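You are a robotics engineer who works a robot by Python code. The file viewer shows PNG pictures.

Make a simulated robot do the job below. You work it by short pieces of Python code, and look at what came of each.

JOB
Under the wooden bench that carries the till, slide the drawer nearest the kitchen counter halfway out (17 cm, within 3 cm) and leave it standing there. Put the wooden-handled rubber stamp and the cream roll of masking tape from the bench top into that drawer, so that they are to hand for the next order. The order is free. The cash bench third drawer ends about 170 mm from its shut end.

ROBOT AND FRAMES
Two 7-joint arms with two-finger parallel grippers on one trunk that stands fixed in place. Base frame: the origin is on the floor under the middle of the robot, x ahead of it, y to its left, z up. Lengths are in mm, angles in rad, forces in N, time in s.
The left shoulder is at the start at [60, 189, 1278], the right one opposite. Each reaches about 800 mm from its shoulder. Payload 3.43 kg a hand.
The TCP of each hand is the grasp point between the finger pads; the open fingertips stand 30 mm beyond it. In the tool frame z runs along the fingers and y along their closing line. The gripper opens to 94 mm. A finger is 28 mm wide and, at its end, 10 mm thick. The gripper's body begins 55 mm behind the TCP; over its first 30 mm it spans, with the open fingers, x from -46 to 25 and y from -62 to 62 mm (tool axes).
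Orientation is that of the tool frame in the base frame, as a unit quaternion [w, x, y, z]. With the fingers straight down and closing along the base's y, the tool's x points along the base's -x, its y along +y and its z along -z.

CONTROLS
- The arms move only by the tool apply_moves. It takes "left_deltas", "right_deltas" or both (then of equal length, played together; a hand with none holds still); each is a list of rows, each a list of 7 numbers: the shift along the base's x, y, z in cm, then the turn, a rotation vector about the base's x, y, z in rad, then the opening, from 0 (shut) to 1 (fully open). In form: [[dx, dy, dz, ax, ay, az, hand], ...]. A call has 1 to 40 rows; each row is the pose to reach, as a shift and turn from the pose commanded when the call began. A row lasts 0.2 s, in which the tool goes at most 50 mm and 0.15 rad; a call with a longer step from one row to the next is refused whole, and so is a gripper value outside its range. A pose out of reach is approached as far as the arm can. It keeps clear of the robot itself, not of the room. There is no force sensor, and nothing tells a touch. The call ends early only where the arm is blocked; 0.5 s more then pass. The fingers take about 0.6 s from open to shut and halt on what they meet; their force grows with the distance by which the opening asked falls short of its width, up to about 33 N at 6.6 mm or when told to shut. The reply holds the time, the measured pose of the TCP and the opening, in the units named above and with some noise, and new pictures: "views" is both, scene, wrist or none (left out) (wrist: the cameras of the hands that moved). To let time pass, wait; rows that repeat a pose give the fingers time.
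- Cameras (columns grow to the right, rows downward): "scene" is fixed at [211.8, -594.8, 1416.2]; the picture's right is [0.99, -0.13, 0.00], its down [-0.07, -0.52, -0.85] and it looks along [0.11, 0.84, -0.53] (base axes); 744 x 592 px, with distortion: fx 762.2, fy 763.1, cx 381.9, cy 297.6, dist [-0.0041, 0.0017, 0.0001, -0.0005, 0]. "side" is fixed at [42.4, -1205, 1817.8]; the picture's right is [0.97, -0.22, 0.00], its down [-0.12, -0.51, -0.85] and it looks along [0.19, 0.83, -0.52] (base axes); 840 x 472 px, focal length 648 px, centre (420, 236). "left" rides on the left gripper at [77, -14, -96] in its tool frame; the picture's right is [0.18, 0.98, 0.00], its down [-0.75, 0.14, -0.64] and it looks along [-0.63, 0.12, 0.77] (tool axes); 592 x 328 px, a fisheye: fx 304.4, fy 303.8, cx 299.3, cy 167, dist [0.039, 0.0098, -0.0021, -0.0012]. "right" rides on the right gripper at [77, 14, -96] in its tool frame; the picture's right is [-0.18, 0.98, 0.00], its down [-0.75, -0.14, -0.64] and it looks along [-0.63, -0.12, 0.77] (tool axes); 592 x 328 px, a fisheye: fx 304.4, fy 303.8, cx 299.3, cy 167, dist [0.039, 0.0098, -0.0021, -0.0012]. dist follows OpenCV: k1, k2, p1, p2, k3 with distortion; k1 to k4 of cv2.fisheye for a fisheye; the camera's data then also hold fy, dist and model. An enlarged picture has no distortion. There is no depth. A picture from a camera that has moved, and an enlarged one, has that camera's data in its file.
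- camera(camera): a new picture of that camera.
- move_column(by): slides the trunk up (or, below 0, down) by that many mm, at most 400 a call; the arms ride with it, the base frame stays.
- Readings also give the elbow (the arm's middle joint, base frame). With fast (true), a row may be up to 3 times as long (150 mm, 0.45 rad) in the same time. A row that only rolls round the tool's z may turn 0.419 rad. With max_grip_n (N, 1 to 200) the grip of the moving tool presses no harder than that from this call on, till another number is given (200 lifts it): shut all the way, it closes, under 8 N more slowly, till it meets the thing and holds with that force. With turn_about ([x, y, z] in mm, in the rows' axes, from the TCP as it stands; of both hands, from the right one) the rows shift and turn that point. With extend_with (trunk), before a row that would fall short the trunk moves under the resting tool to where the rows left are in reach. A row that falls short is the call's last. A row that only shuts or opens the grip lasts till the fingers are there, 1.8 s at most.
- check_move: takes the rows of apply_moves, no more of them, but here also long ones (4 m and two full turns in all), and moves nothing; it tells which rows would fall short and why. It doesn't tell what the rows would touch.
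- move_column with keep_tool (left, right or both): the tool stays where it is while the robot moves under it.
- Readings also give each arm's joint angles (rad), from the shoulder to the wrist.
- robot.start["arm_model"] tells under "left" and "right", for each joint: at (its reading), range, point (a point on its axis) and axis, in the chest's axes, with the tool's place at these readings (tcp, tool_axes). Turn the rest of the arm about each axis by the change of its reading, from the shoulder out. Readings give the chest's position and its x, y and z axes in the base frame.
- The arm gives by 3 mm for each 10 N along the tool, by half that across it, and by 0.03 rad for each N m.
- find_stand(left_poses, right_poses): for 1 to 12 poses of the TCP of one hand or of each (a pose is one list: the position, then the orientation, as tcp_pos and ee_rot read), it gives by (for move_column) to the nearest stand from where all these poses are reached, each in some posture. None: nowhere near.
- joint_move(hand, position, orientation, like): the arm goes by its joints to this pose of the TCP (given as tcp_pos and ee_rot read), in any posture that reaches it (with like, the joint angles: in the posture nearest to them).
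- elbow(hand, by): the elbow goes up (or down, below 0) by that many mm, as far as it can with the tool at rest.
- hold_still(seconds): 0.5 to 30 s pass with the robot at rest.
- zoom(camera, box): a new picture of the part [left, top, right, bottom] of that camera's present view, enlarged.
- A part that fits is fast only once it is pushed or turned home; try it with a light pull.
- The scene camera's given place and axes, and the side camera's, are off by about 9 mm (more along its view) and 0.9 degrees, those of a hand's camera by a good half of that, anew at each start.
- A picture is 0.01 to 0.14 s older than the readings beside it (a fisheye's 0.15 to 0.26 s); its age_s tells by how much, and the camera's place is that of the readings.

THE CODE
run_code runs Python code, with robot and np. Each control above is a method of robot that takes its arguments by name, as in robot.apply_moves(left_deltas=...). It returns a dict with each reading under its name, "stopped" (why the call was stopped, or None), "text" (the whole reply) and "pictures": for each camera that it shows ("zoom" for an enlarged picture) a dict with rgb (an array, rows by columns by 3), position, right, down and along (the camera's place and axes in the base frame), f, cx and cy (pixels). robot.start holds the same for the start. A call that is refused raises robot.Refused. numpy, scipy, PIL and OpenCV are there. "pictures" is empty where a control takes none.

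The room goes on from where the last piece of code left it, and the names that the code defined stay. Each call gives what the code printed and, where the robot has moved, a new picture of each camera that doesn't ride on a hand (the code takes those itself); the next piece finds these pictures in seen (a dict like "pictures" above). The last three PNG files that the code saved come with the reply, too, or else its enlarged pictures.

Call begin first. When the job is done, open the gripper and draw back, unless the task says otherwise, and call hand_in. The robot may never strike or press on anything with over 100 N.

Request:
begin()

```text
The code runs in /workdir/runs/start0.
t: 0.0
left_tcp_pos: [362.1, 355.1, 1088.9]
left_ee_rot: [-0.001, 0.0, 1.0, -0.001]
left_grip_width: 94.2
left_joint angles: [0.504, 0.389, 0.318, 1.97, 0.0, 0.463, -0.504]
left_elbow: [225.3, 279.6, 1523.5]
right_tcp_pos: [411.8, 40.1, 1038.3]
right_ee_rot: [-0.001, 0.0, 1.0, 0.0]
right_grip_width: 93.8
right_joint angles: [-0.576, 0.546, 0.572, 1.443, 0.0, 0.579, 0.576]
right_elbow: [260.7, -56.7, 1454.5]
trunk travel left (down, up): [-850.0, 140.0]
chest position: [2.0, 1.6, 1278.8]
chest axes: [[1.0, 0.0, -0.0015], [0.0, 1.0, -0.0012], [0.0015, 0.0012, 1.0]]
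at 0 s; pictures: scene, side
```

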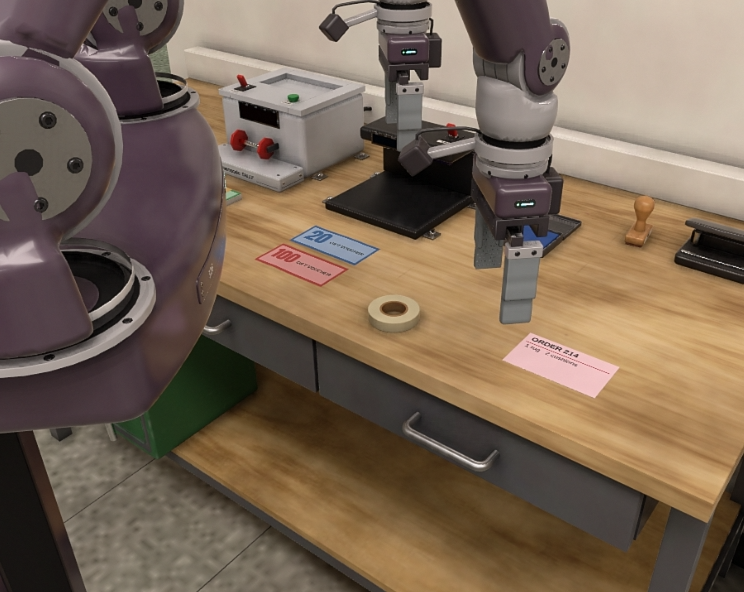

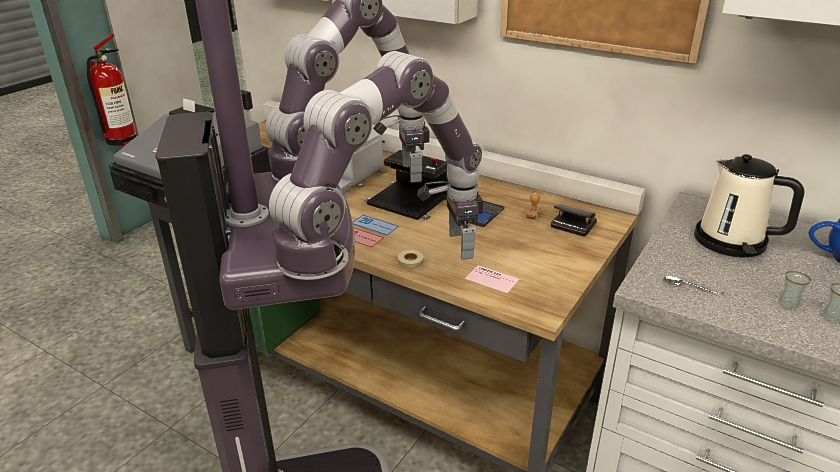

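```python
import json, cv2
from PIL import Image
print({k:v for k,v in robot.start.items() if k not in('pictures','text')})
for k,v in robot.start['pictures'].items(): print(k,{a:b for a,b in v.items() if a!='rgb'})
def save(p,name):
    Image.fromarray(p['rgb']).save(name)
P={}
for c in ['left','right']:
    r=robot.camera(camera=c); P[c]=r['pictures'][c]; print({a:b for a,b in P[c].items() if a!='rgb'})
    Image.fromarray(P[c]['rgb']).resize((1184,656),Image.LANCZOS).save(c+'.png')
```

```text
{'stopped': None, 't': 0.0, 'left_tcp_pos': [362.1, 355.1, 1088.9], 'left_ee_rot': [-0.001, 0.0, 1.0, -0.001], 'left_grip_width': 94.2, 'left_joint angles': [0.504, 0.389, 0.318, 1.97, 0.0, 0.463, -0.504], 'left_elbow': [225.3, 279.6, 1523.5], 'right_tcp_pos': [411.8, 40.1, 1038.3], 'right_ee_rot': [-0.001, 0.0, 1.0, 0.0], 'right_grip_width': 93.8, 'right_joint angles': [-0.576, 0.546, 0.572, 1.443, 0.0, 0.579, 0.576], 'right_elbow': [260.7, -56.7, 1454.5], 'trunk travel left (down, up)': [-850.0, 140.0], 'chest position': [2.0, 1.6, 1278.8], 'chest axes': [[1.0, 0.0, -0.0015], [0.0, 1.0, -0.0012], [0.0015, 0.0012, 1.0]], 'arm_model': {'left': {'at': [0.50423, 0.38991, 0.31835, 1.97083, 0.0, 0.46199, -0.5044], 'range': [[-2.25147, 2.25147], [-0.31416, 2.70526], [-0.45379, 1.65806], [0.03491, 2.56563], [-2.86234, 2.86234], [-2.00713, 0.95993], [-3.00197, 3.00197]], 'point': [[58.2, 187.4, -99.3], [58.1, 187.3, 0.7], [110.7, 216.3, 147.7], [224.0, 278.8, 246.0], [285.1, 312.5, 184.1], [357.2, 352.4, 19.7], [357.3, 352.5, -50.3]], 'axis': [[-0.0015, -0.0012, 1.0], [-0.4832, 0.8755, 0.0003], [-0.4832, 0.8755, 0.0003], [-0.4832, 0.8755, 0.0003], [-0.392, -0.2167, 0.8941], [-0.4832, 0.8755, 0.0003], [-0.002, -0.0014, 1.0]], 'slides': [False, False, False, False, False, False, False],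 'tcp': [357.6, 352.7, -185.3], 'tool_axes': [[-1.0, 0.0001, -0.002], [0.0001, 1.0, 0.0014], [0.002, 0.0014, -1.0]]}, 'right': {'at': [-0.57631, 0.54576, 0.57177, 1.44321, -0.00017, 0.58032, 0.57648], 'range': [[-2.25147, 2.25147], [-0.31416, 2.70526], [-0.45379, 1.65806], [0.03491, 2.56563], [-2.86234, 2.86234], [-2.00713, 0.95993], [-3.00197, 3.00197]], 'point': [[58.2, -190.2, -99.7], [58.1, -190.4, 0.3], [126.9, -145.6, 136.1], [259.3, -59.6, 174.8], [323.5, -17.9, 121.6], [408.4, 37.3, -32.0], [408.5, 37.4, -102.0]], 'axis': [[0.0015, 0.0012, -1.0], [-0.5449, 0.8385, 0.0002], [-0.5449, 0.8385, 0.0002], [-0.5449, 0.8385, 0.0002], [0.4614, 0.3, -0.8349], [-0.5451, 0.8384, 0.0], [0.0021, 0.0014, -1.0]], 'slides': [False, False, False, False, False, False, False], 'tcp': [408.8, 37.6, -237.0], 'tool_axes': [[-1.0, -0.0001, -0.0021], [-0.0001, 1.0, 0.0014], [0.0021, 0.0014, -1.0]]}}}
scene {'position': array([ 211.8, -594.8, 1416.2]), 'right': array([ 0.9912, -0.1323,  0.    ]), 'down': array([-0.0695, -0.5207, -0.8509]), 'along': array([ 0.1126,  0.8434, -0.5254]), 'f': 762.2, 'cx': 381.9, 'cy': 297.6, 'fy': 763.1, 'dist': array([-0.0041,  0.0017,  0.0001, -0.0005,  0.    ]), 'model': 'radial', 'age_s': 0.071}
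right {'position': array([ 335.2,   54.7, 1134.9]), 'right': array([ 0.1853,  0.9827, -0.0011]), 'down': array([ 0.7549, -0.1417,  0.6403]), 'along': array([ 0.6291, -0.1195, -0.7681]), 'f': 304.4, 'cx': 299.3, 'cy': 167.0, 'fy': 303.8, 'dist': array([ 0.039 ,  0.0098, -0.0021, -0.0012]), 'model': 'fisheye', 'age_s': 0.205}
left {'position': array([ 284.1,  341.6, 1185.2]), 'right': array([-1.847e-01,  9.828e-01,  2.000e-04]), 'down': array([0.7546, 0.1417, 0.6407]), 'along': array([ 0.6297,  0.1184, -0.7678]), 'f': 304.4, 'cx': 299.3, 'cy': 167.0, 'fy': 303.8, 'dist': array([ 0.039 ,  0.0098, -0.0021, -0.0012]), 'model': 'fisheye', 'age_s': 0.249}
side {'position': array([   42.4, -1205. ,  1817.8]), 'right': array([ 0.9744, -0.2246,  0.    ]), 'down': array([-0.1168, -0.5068, -0.8541]), 'along': array([ 0.1919,  0.8323, -0.52  ]), 'f': 648.4, 'cx': 420.0, 'cy': 236.0, 'age_s': 0.078}
{'position': array([ 284.1,  341.6, 1185.2]), 'right': array([-1.847e-01,  9.828e-01,  2.000e-04]), 'down': array([0.7546, 0.1417, 0.6407]), 'along': array([ 0.6297,  0.1184, -0.7678]), 'f': 304.4, 'cx': 299.3, 'cy': 167.0, 'fy': 303.8, 'dist': array([ 0.039 ,  0.0098, -0.0021, -0.0012]), 'model': 'fisheye', 'age_s': 0.249}
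{'position': array([ 335.2,   54.7, 1134.9]), 'right': array([ 0.1853,  0.9827, -0.0011]), 'down': array([ 0.7549, -0.1417,  0.6403]), 'along': array([ 0.6291, -0.1195, -0.7681]), 'f': 304.4, 'cx': 299.3, 'cy': 167.0, 'fy': 303.8, 'dist': array([ 0.039 ,  0.0098, -0.0021, -0.0012]), 'model': 'fisheye', 'age_s': 0.205}
at 0 s; pictures: left.png, right.png
```

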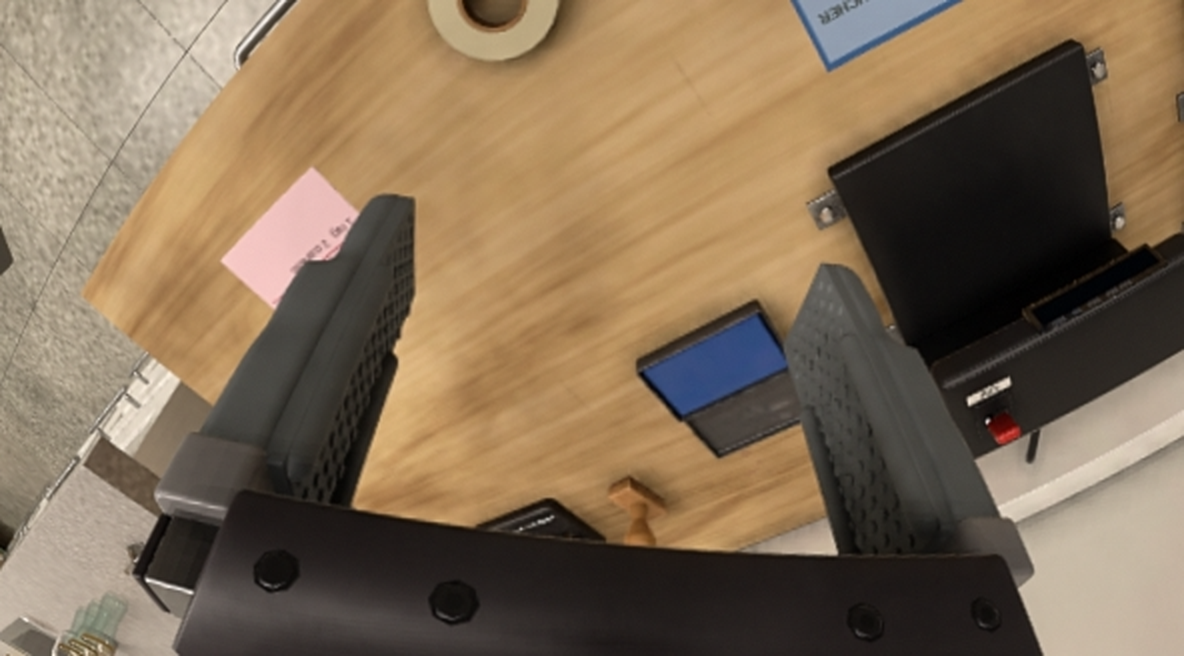

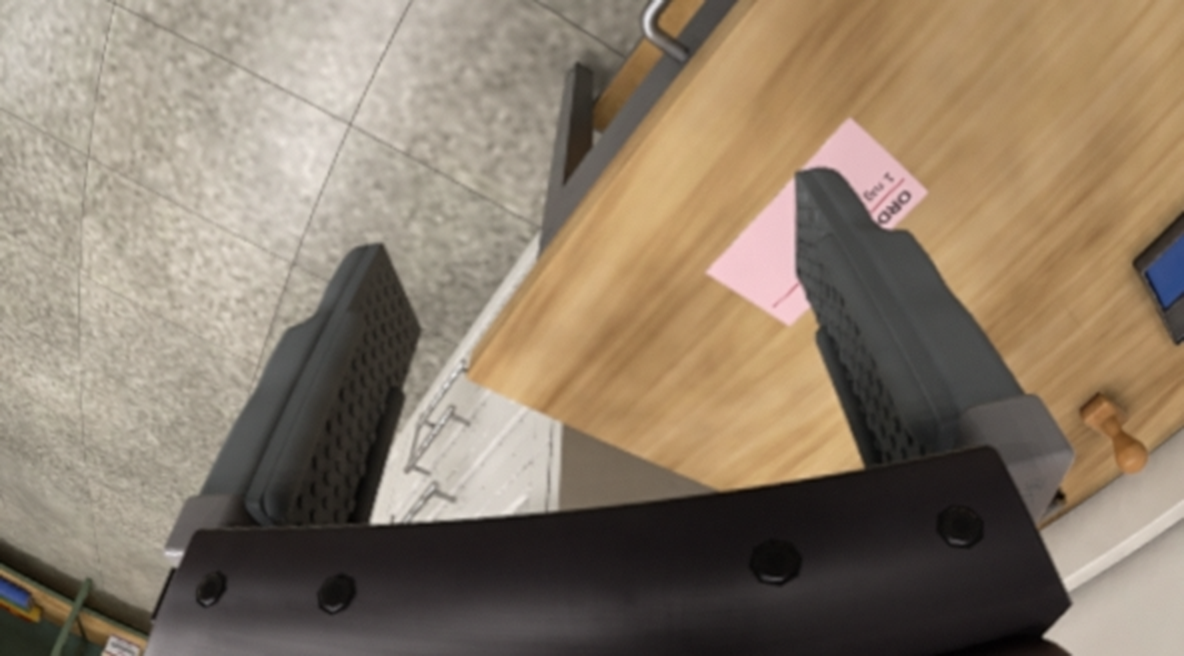

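```python
from scipy.spatial.transform import Rotation as Rot
from scipy.optimize import least_squares
S0=robot.start['pictures']
def ray(p,u,v):
    fx=p['f']; fy=p.get('fy',fx)
    K=np.array([[fx,0,p['cx']],[0,fy,p['cy']],[0,0,1.]])
    pt=np.array([[[u,v]]],float)
    m=p.get('model')
    if m=='fisheye': x,y=cv2.fisheye.undistortPoints(pt,K,np.array(p['dist'],float))[0,0]
    elif m=='radial': x,y=cv2.undistortPoints(pt,K,np.array(p['dist'],float))[0,0]
    else: x,y=(u-p['cx'])/fx,(v-p['cy'])/fy
    d=x*np.array(p['right'])+y*np.array(p['down'])+np.array(p['along'])
    return np.array(p['position'],float),d/np.linalg.norm(d)
def proj(p,X):
    d=np.array(X,float)-p['position']
    x,y,z=d@p['right'],d@p['down'],d@p['along']
    fx=p['f']; fy=p.get('fy',fx)
    m=p.get('model')
    if m=='fisheye':
        r=np.hypot(x,y); th=np.arctan2(r,z); k=p['dist']
        td=th*(1+k[0]*th**2+k[1]*th**4+k[2]*th**6+k[3]*th**8)
        a,b=(td*x/r,td*y/r) if r>0 else (0,0)
    else:
        a,b=x/z,y/z
        if m=='radial':
            k1,k2,p1,p2,k3=p['dist']; r2=a*a+b*b; s=1+k1*r2+k2*r2*r2+k3*r2**3
            a,b=a*s+2*p1*a*b+p2*(r2+2*a*a), b*s+p1*(r2+2*b*b)+2*p2*a*b
    return np.array([fx*a+p['cx'],fy*b+p['cy']])
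def tri(*obs):
    A=np.zeros((3,3));b=np.zeros(3);R=[]
    for p,u,v in obs:
        o,d=ray(p,u,v);M=np.eye(3)-np.outer(d,d);A+=M;b+=M@o;R.append((o,M))
    X=np.linalg.solve(A,b)
    return X.round(1),[round(float(np.linalg.norm(M@(X-o))),1) for o,M in R]
def onz(p,u,v,z):
    o,d=ray(p,u,v); return (o+d*(z-o[2])/d[2]).round(1)
sc=S0['scene'];sd=S0['side'];L=P['left'];R_=P['right']
print('corner',tri((sc,709,507),(sd,555,335),(L,41,147),(R_,234,189)))
print('corner wrist',tri((L,41,147),(R_,234,189)))
print('pink near-left',tri((sc,502,360),(sd,465,278),(L,156,84),(R_,425.5,59)))
print('pink near-left wrists',tri((L,156,84),(R_,425.5,59)))
print('pink near-right',tri((sc,597,397),(sd,509,293),(L,110.5,130),(R_,353,136)))
print('pink near-right wrists',tri((L,110.5,130),(R_,353,136)))
print('stamp top',tri((sc,644,204),(sd,535,197),(R_,566,228)))
print('tape',tri((sc,394,308),(sd,411,257),(L,247,2)))
print('handle R',tri((sc,486,468),(sd,457,328)))
print('handle L',tri((sc,406,428),(sd,422,314)))
Z=[]
for c,box in [('scene',[340,270,560,490]),('scene',[560,150,744,300]),('side',[330,240,600,420])]:
    r=robot.zoom(camera=c,box=box); Z.append(r['pictures']['zoom'])
```

```text
corner (array([627.2, -95. , 810.9]), [11.3, 9.6, 5.4, 5.4])
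corner wrist (array([ 640.9, -107.1,  797.7]), [3.2, 3.2])
pink near-left (array([475.6, 175.7, 815. ]), [10.7, 12.2, 0.9, 8.1])
pink near-left wrists (array([471.4, 175.9, 815.5]), [4.4, 4.4])
pink near-right (array([569.4,  84.3, 813.9]), [12.9, 10.9, 0.9, 8.0])
pink near-right wrists (array([567.5,  82.7, 809.2]), [3.5, 3.5])
stamp top (array([799.1, 487.4, 870.5]), [15.6, 14.9, 2.3])
tape (array([352.7, 293.5, 830.1]), [12.8, 14.1, 3.5])
handle R (array([476.9, 207.9, 606.1]), [1.8, 1.8])
handle L (array([360.9, 196. , 697.1]), [12.5, 12.5])
at 0 s; pictures: 004_zoom.png, 005_zoom.png, 006_zoom.png
```

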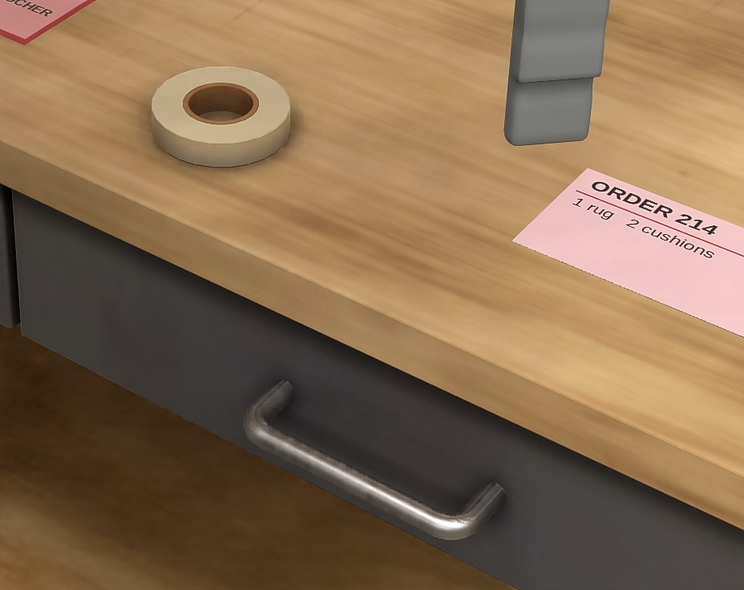

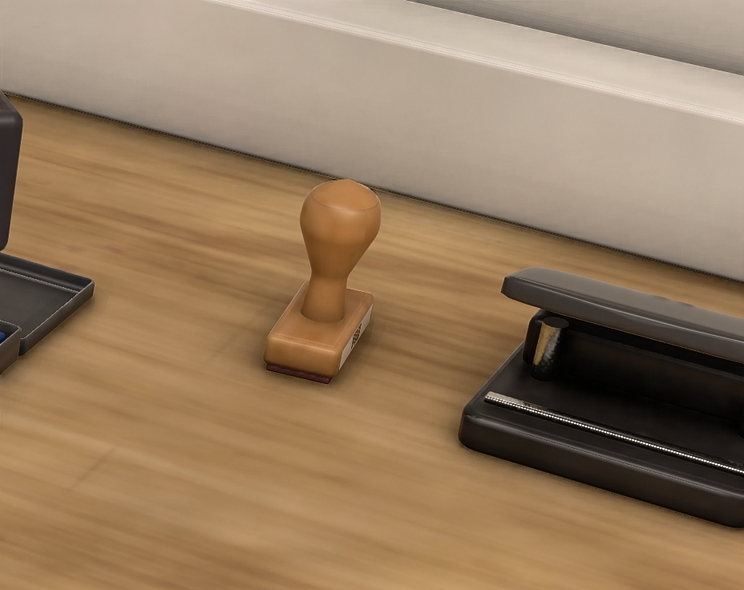

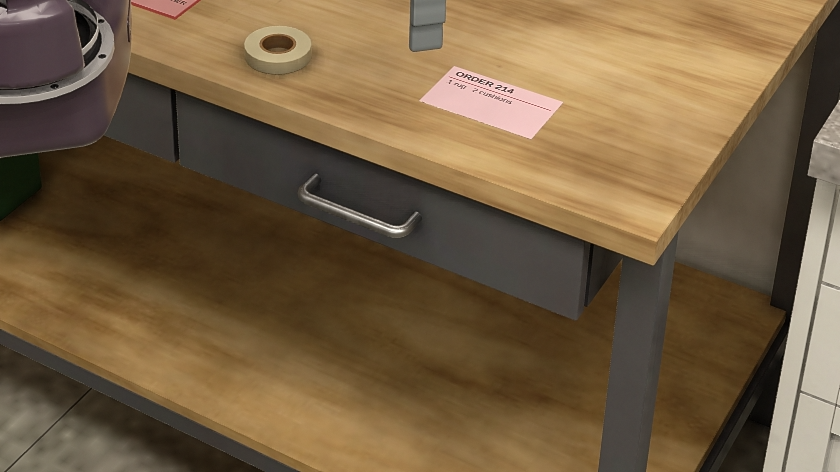

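```python
zt=812
for n,p,pts in [('sc edge',sc,[(709,507),(400,362),(230,283),(744,446)]),('side edge',sd,[(555,335),(400,280),(637,217)]),('R edge',R_,[(234,189),(300,84),(376,0),(350,242)]),('L edge',L,[(41,147),(100,60),(149,0),(105,200)])]:
    print(n,[onz(p,u,v,zt).tolist() for u,v in pts])
print('handle', tri((Z[0],462,525),(Z[2],398,231)), tri((Z[0],258,425),(Z[2],304,192)))
print('handle root R', tri((Z[0],497,492),(Z[2],417,215),(R_,342,27)))
print('handle bend R', tri((Z[0],462,525),(Z[2],398,231),(R_,325,12)))
print('handle bend R', tri((L,120,28),(R_,325,12)))
```

```text
sc edge [[625.3, -82.7, 812.0], [343.6, 210.8, 812.0], [112.6, 449.2, 812.0], [710.8, -1.1, 812.0]]
side edge [[625.3, -109.9, 812.0], [310.3, 195.6, 812.0], [1102.0, 363.7, 812.0]]
R edge [[623.8, -99.4, 812.0], [478.0, 28.2, 812.0], [395.2, 122.8, 812.0], [789.3, 61.4, 812.0]]
L edge [[632.0, -92.8, 812.0], [448.2, 86.0, 812.0], [360.6, 167.7, 812.0], [749.1, 27.1, 812.0]]
handle (array([484.5, 239.9, 578.6]), [2.9, 2.9]) (array([365.9, 223. , 675.2]), [9.3, 9.3])
handle root R (array([450.3,  91.3, 733.4]), [9.8, 12.0, 9.9])
handle bend R (array([426.7,  72. , 733.5]), [10.1, 11.1, 9.8])
handle bend R (array([422.4,  73.3, 725.4]), [4.0, 4.0])
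at 0 s; pictures: none, as the robot has not moved
```

```python
print('stamp base',tri((L,318,246),(R_,550,206)), onz(L,318,246,828), onz(R_,550,206,828), onz(sc,639,229,828), onz(sd,533,213,828))
def q2R(q): return Rot.from_quat([q[1],q[2],q[3],q[0]])
def R2q(R):
    x,y,z,w=R.as_quat(); return [float(w),float(x),float(y),float(z)]
def ori(yaw,pitch,roll=0):
    # fingers point along azimuth yaw (deg), pitch deg below horizontal; roll 0: y horizontal, camera above/..., 
    a=np.radians(yaw);p=np.radians(pitch)
    z=np.array([np.cos(a)*np.cos(p),np.sin(a)*np.cos(p),-np.sin(p)])
    y=np.array([-np.sin(a),np.cos(a),0]); x=np.cross(y,z)
    return Rot.from_matrix(np.c_[x,y,z])*Rot.from_rotvec([0,0,np.radians(roll)])
print(ori(0,90).as_matrix().round(2), ori(0,0).as_matrix().round(2))
def pose(p,R): return [float(x) for x in p]+R2q(R)
for pit in (90,60,45,30,15,0):
    for roll in (0,180):
        try:
            r=robot.find_stand(left_poses=[pose([790,480,865],ori(22,pit,roll))]); print(pit,roll,r['text'][:200])
        except Exception as e: print(pit,e)
```

```text
stamp base (array([788.5, 475.9, 816. ]), [0.7, 0.7]) [773.4 471.7 828. ] [770.2 459.3 828. ] [806.2 513.3 828. ] [781.9 434.5 828. ]
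[[-1.  0.  0.]
 [ 0.  1.  0.]
 [-0.  0. -1.]] [[ 0.  0.  1.]
 [ 0.  1.  0.]
 [-1.  0.  0.]]
90 0 by: None
90 180 by: None
60 0 by: None
60 180 by: None
45 0 by: None
45 180 by: None
30 0 by: None
30 180 by: None
15 0 by: None
15 180 by: None
0 0 by: None
0 180 by: None
at 0 s; pictures: scene, side
```

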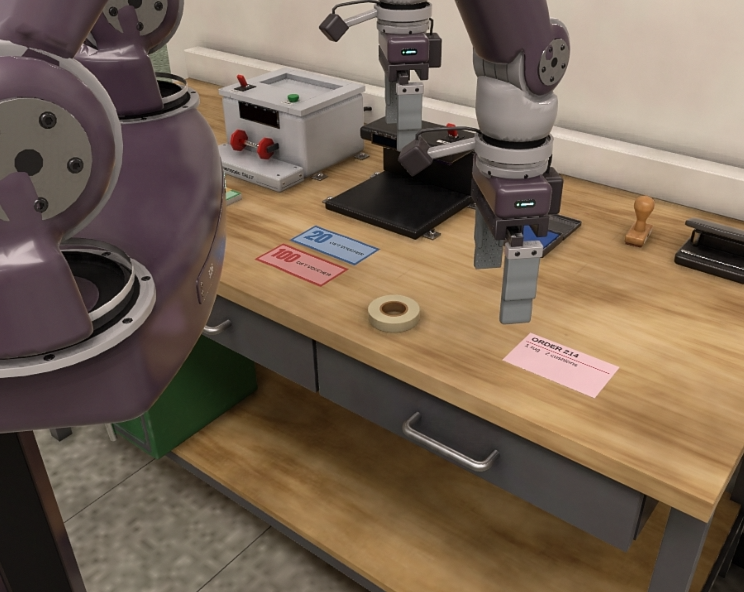

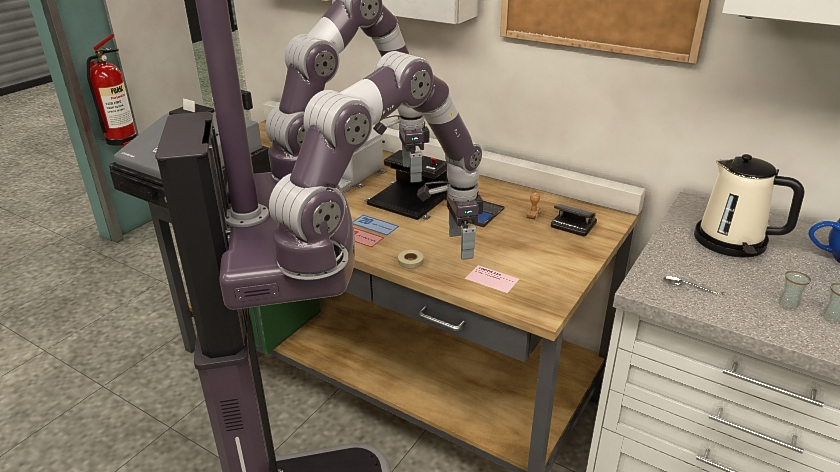

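```python
az=np.radians(21.5)
for pit in (90,60,45,30,15,0):
    out=[]
    for rr in (550,600,650,700,730,760,780):
        p=[60+rr*np.cos(az),189+rr*np.sin(az),860]
        r=robot.find_stand(left_poses=[pose(p,ori(21.5,pit,0))]); out.append((rr,r.get('by')))
    print(pit,out)
print(r.keys())
```

```text
90 [(550, -100.0), (600, None), (650, None), (700, None), (730, None), (760, None), (780, None)]
60 [(550, -100.0), (600, -200.0), (650, -200.0), (700, None), (730, None), (760, None), (780, None)]
45 [(550, -100.0), (600, -200.0), (650, -200.0), (700, -200.0), (730, None), (760, None), (780, None)]
30 [(550, -100.0), (600, -100.0), (650, -300.0), (700, -300.0), (730, -300.0), (760, None), (780, None)]
15 [(550, -100.0), (600, -200.0), (650, -300.0), (700, -300.0), (730, -300.0), (760, -400.0), (780, None)]
0 [(550, -100.0), (600, -200.0), (650, -300.0), (700, -400.0), (730, -400.0), (760, -400.0), (780, None)]
dict_keys(['stopped', 'text', 'by', 'pictures'])
at 0 s; pictures: scene, side
```

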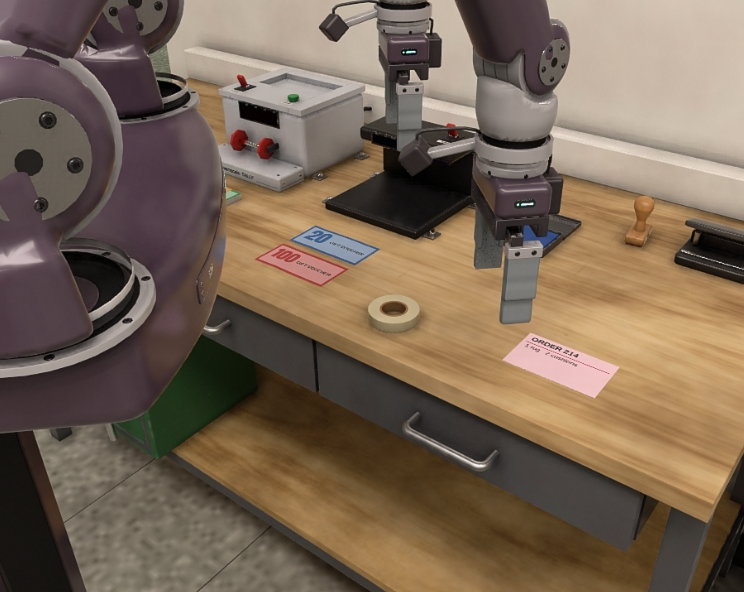

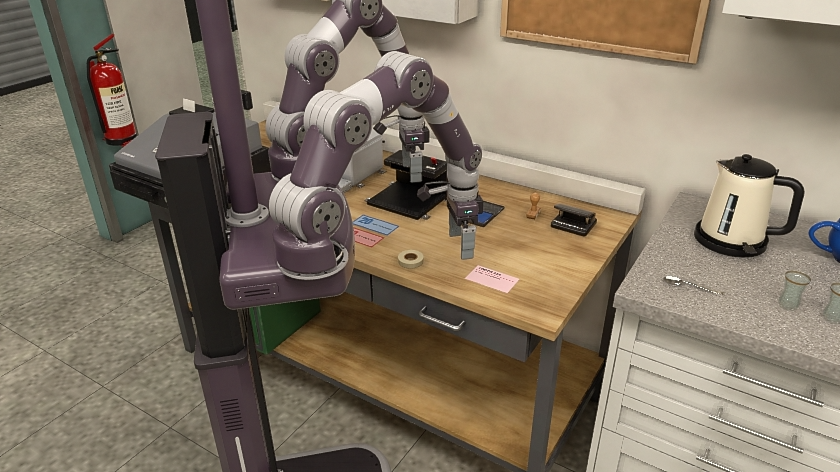

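```python
ST={k:v for k,v in robot.start.items() if k not in('pictures','text','arm_model')}
CMD={h:[np.array(ST[h+'_tcp_pos'],float),q2R(ST[h+'_ee_rot']),1.0] for h in('left','right')}
def upd(r):
    for k,v in r.items():
        if k not in('pictures','text'): ST[k]=v
def meas(h): return np.array(ST[h+'_tcp_pos'],float),q2R(ST[h+'_ee_rot'])
def sync(h):
    p,R=meas(h); CMD[h][0]=p; CMD[h][1]=R
def rows_for(h,pos=None,R=None,g=None,mm=25,rad=0.1,hold=1):
    p0,R0,g0=CMD[h]
    pos=p0 if pos is None else np.array(pos,float); R=R0 if R is None else R; g=g0 if g is None else g
    d=pos-p0; w=(R*R0.inv()).as_rotvec()
    n=int(np.ceil(max(np.linalg.norm(d)/mm,np.linalg.norm(w)/rad,1)))
    if n>=3:
        wts=np.array([0.5]+[1]*(n-1)+[0.5]); ts=np.cumsum(wts)/wts.sum()
    else: ts=np.arange(1,n+1)/n
    ts=list(ts)+[1]*hold
    return [[*(d*t/10).tolist(),*(w*t).tolist(),float(g)] for t in ts],pos,R,g
def show(h):
    p,R=meas(h)
    print(h,'t',ST['t'],'tcp',p,'err',(p-CMD[h][0]).round(1),'rot err',(R*CMD[h][1].inv()).as_rotvec().round(3),'w',ST[h+'_grip_width'],'q',ST[h+'_joint angles'],'elb',ST[h+'_elbow'],'chest',ST['chest position'])
def go(h,pos=None,R=None,g=None,mm=25,rad=0.1,hold=1,quiet=False,**kw):
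    rows,pos,R,g=rows_for(h,pos,R,g,mm,rad,hold)
    assert len(rows)<=40,len(rows)
    r=robot.apply_moves(**{h+'_deltas':rows},**kw); upd(r)
    CMD[h]=[pos,R,g]
    if r['stopped']:
        print('STOPPED',r['stopped']); print(r['text']); show(h); sync(h); raise RuntimeError('stopped')
    if not quiet: show(h)
    return r
def chk(h,pos=None,R=None,g=None,mm=25,rad=0.1):
    rows,pos,R,g=rows_for(h,pos,R,g,mm,rad,0)
    r=robot.check_move(**{h+'_deltas':rows}); print(r['text']); return r
VIEWS={}
def snap(h,name,scale=2,wait=True):
    if wait: upd(robot.hold_still(seconds=0.5))
    r=robot.camera(camera=h); upd(r); p=r['pictures'][h]; p['tool']=meas(h) if h in('left','right') else None; p['cam']=h
    VIEWS[name]=p
    im=Image.fromarray(p['rgb']); im.resize((im.width*scale,im.height*scale),Image.LANCZOS).save(name+'.png'); return p
for h,p in (('left',L),('right',R_)):
    p['tool']=meas(h); p['cam']=h; VIEWS[h[0]+'0']=p
chk('left',[520,380,1080],ori(20,60))
chk('left',[600,400,1100],ori(20,50))
```

```text
every row is in reach
every row is in reach
at 0 s; pictures: scene, side
```

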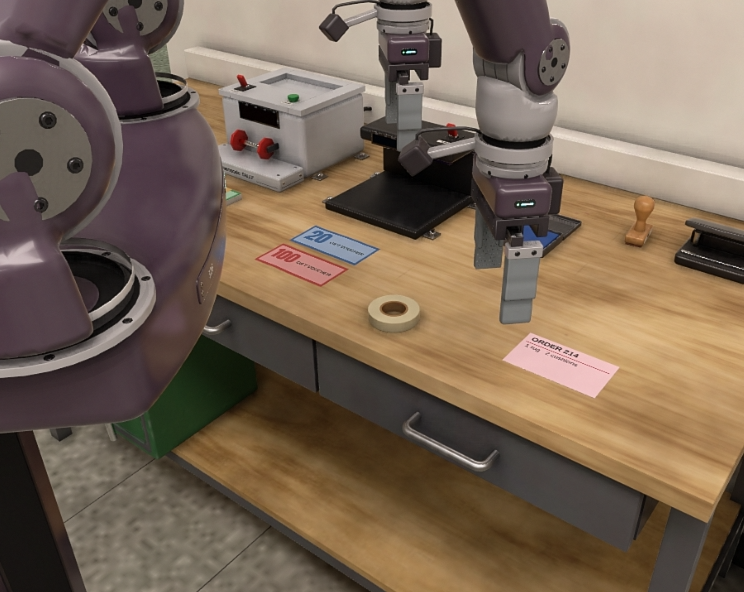

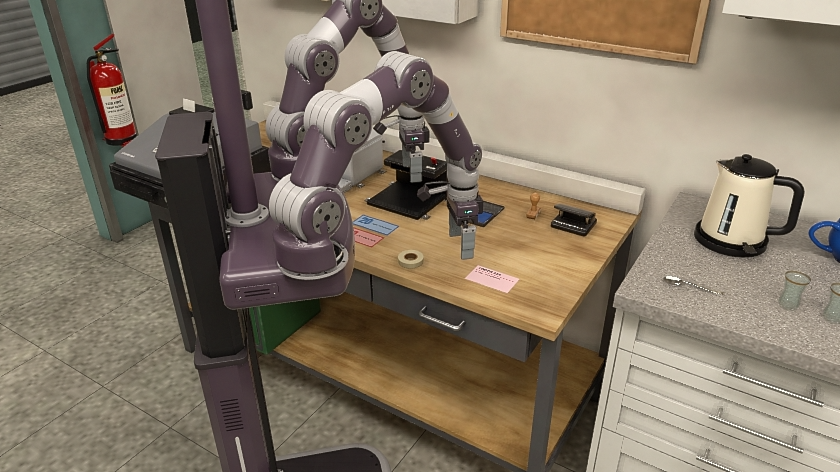

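```python
go('left',[500,370,1060],ori(20,85)); snap('left','l1')
go('left',[500,330,1060],ori(60,90)); snap('left','l2')
go('left',[480,400,1060],ori(-25,90)); snap('left','l3')
```

```text
left t 2.4 tcp [ 498.8  368.7 1061.6] err [-1.2 -1.3  1.6] rot err [-0.001 -0.    -0.001] w 94.2 q [0.391, 0.747, 0.213, 1.506, 0.009, 0.585, -0.051] elb [294.7, 287.4, 1453.9] chest [2.5, 1.6, 1277.1]
left t 5.2 tcp [ 498.1  329.9 1061.1] err [-1.9 -0.1  1.1] rot err [-0.     0.     0.003] w 94.2 q [0.309, 0.756, 0.211, 1.489, -0.003, 0.682, 0.745] elb [309.6, 267.9, 1455.4] chest [2.3, 1.4, 1277.1]
left t 9.5 tcp [ 476.4  399.9 1063. ] err [-3.6 -0.1  3. ] rot err [ 0.003 -0.003 -0.001] w 94.2 q [0.466, 0.763, 0.218, 1.452, -0.002, 0.703, -0.902] elb [293.7, 304.9, 1452.4] chest [2.3, 1.6, 1277.1]
at 10 s; pictures: scene, side, l1.png, l2.png, l3.png
```

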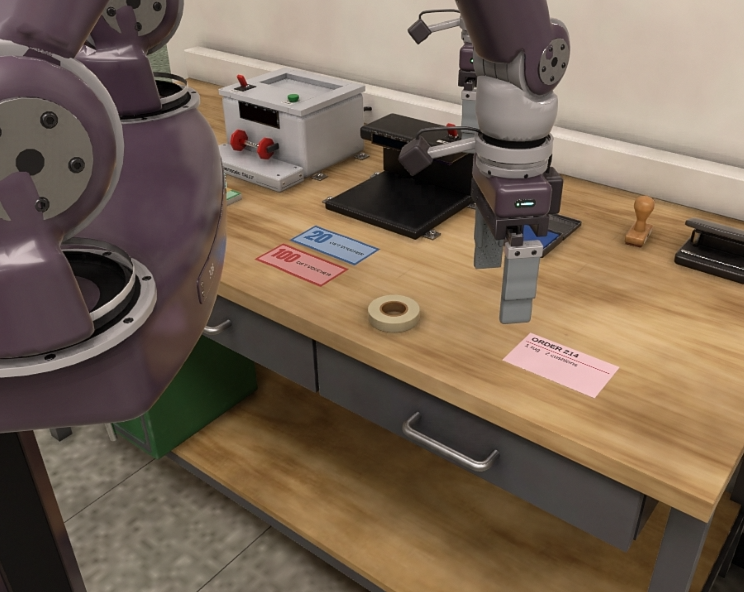

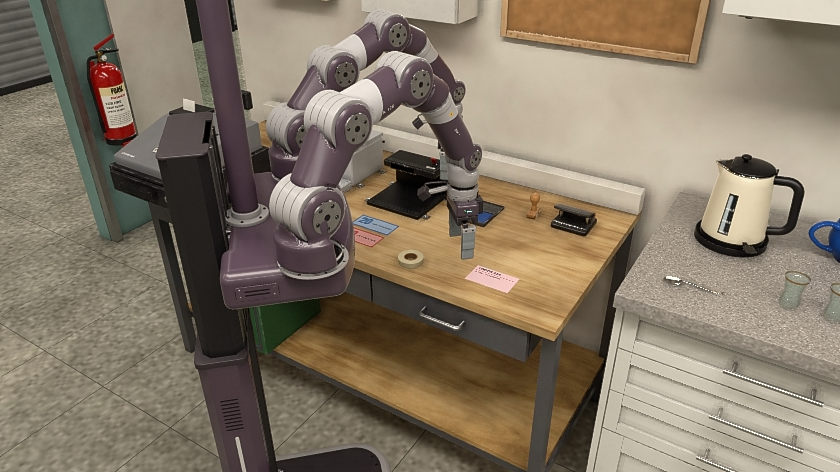

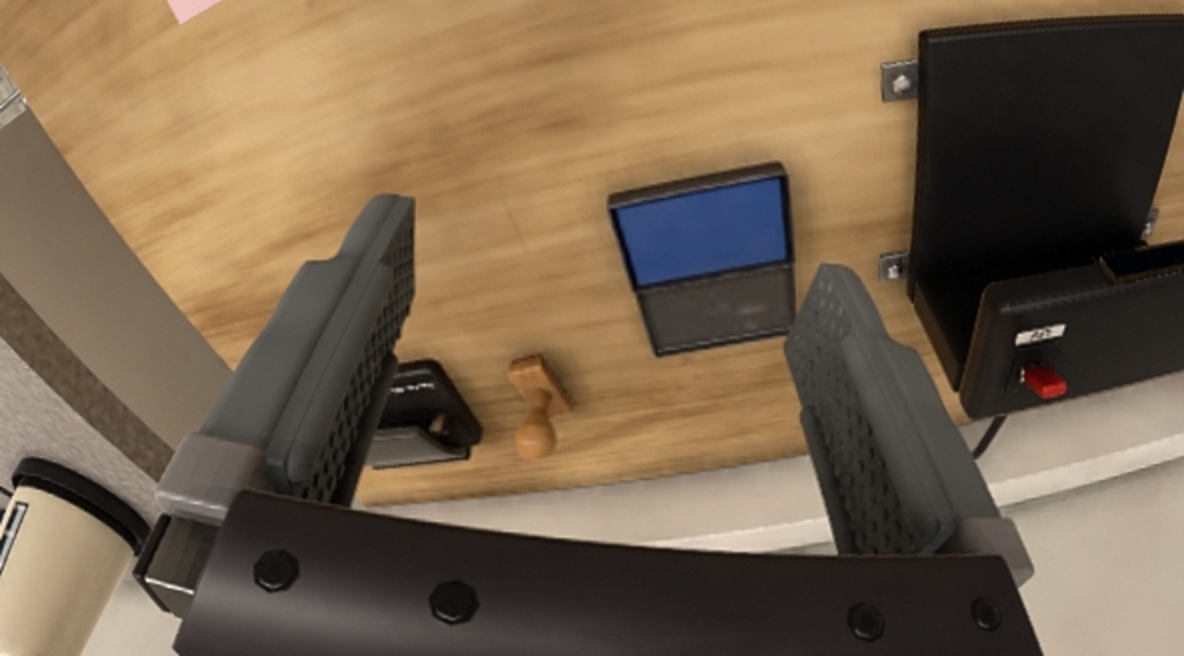

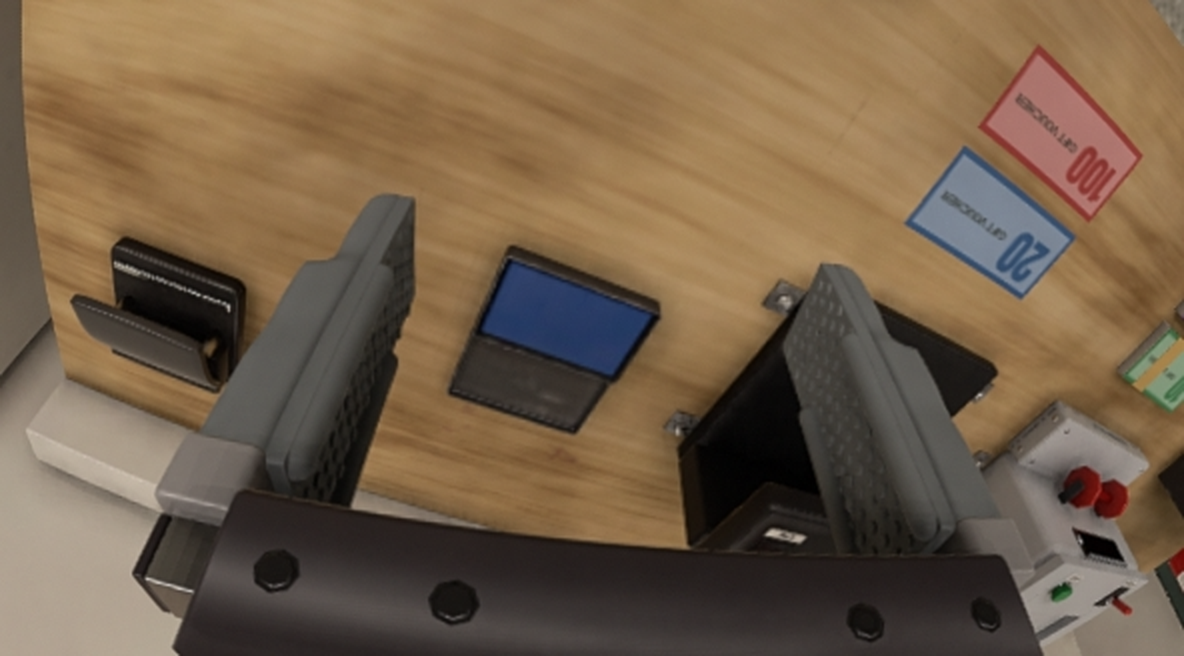

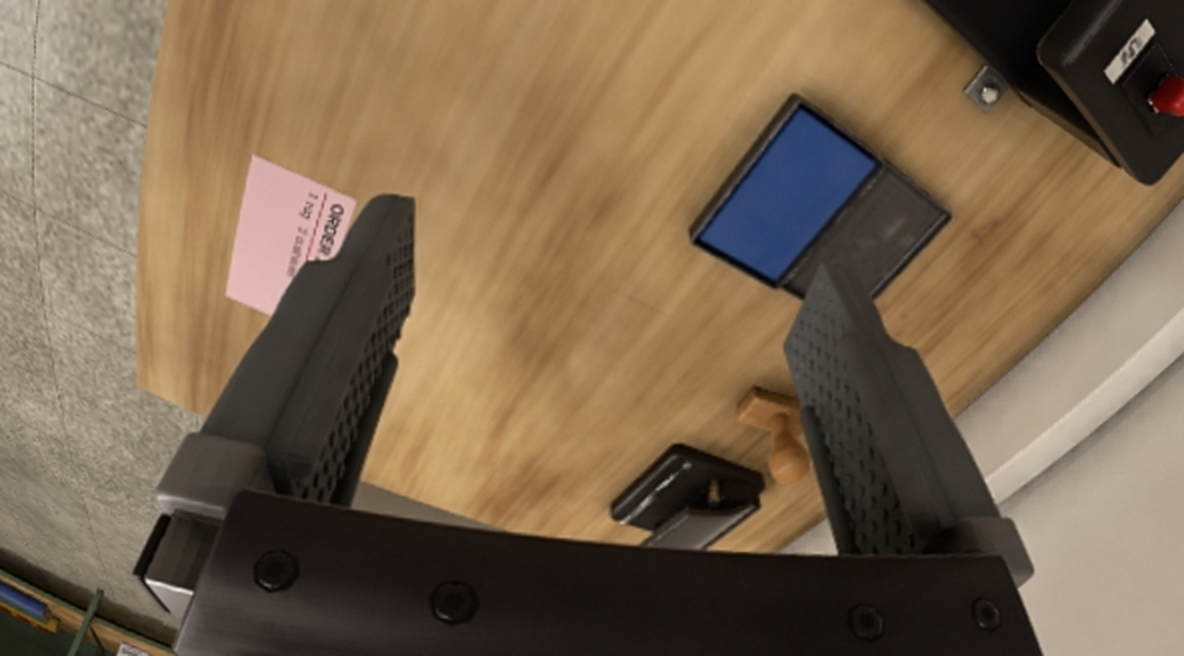

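```python
go('left',[330,330,1060],ori(40,90)); snap('left','l4')
chk('right',[380,20,950],ori(45,90))
go('right',[380,20,960],ori(45,90)); snap('right','r1')
go('right',[440,-80,960],ori(80,90)); snap('right','r2')
```

```text
left t 13.3 tcp [ 328.1  329.3 1061.6] err [-1.9 -0.7  1.6] rot err [ 0.003 -0.001 -0.   ] w 94.2 q [0.478, 0.321, 0.461, 2.058, -0.009, 0.298, 0.227] elb [225.9, 274.0, 1517.8] chest [1.0, 0.8, 1277.9]
every row is in reach
right t 16.5 tcp [380.   18.3 960.4] err [ 0.  -1.7  0.4] rot err [-0.001  0.002 -0.006] w 93.8 q [-0.574, 0.634, 0.695, 1.473, 0.002, 0.34, -0.208] elb [274.1, -49.9, 1410.4] chest [0.9, 0.8, 1277.9]
right t 19.2 tcp [436.9 -80.5 961.3] err [-3.1 -0.5  1.3] rot err [-0.  0.  0.] w 93.8 q [-0.278, 0.665, 0.67, 1.433, -0.002, 0.374, -1.119] elb [310.2, -117.4, 1405.6] chest [1.1, 0.3, 1277.9]
at 20 s; pictures: scene, side, l4.png, r1.png, r2.png
```

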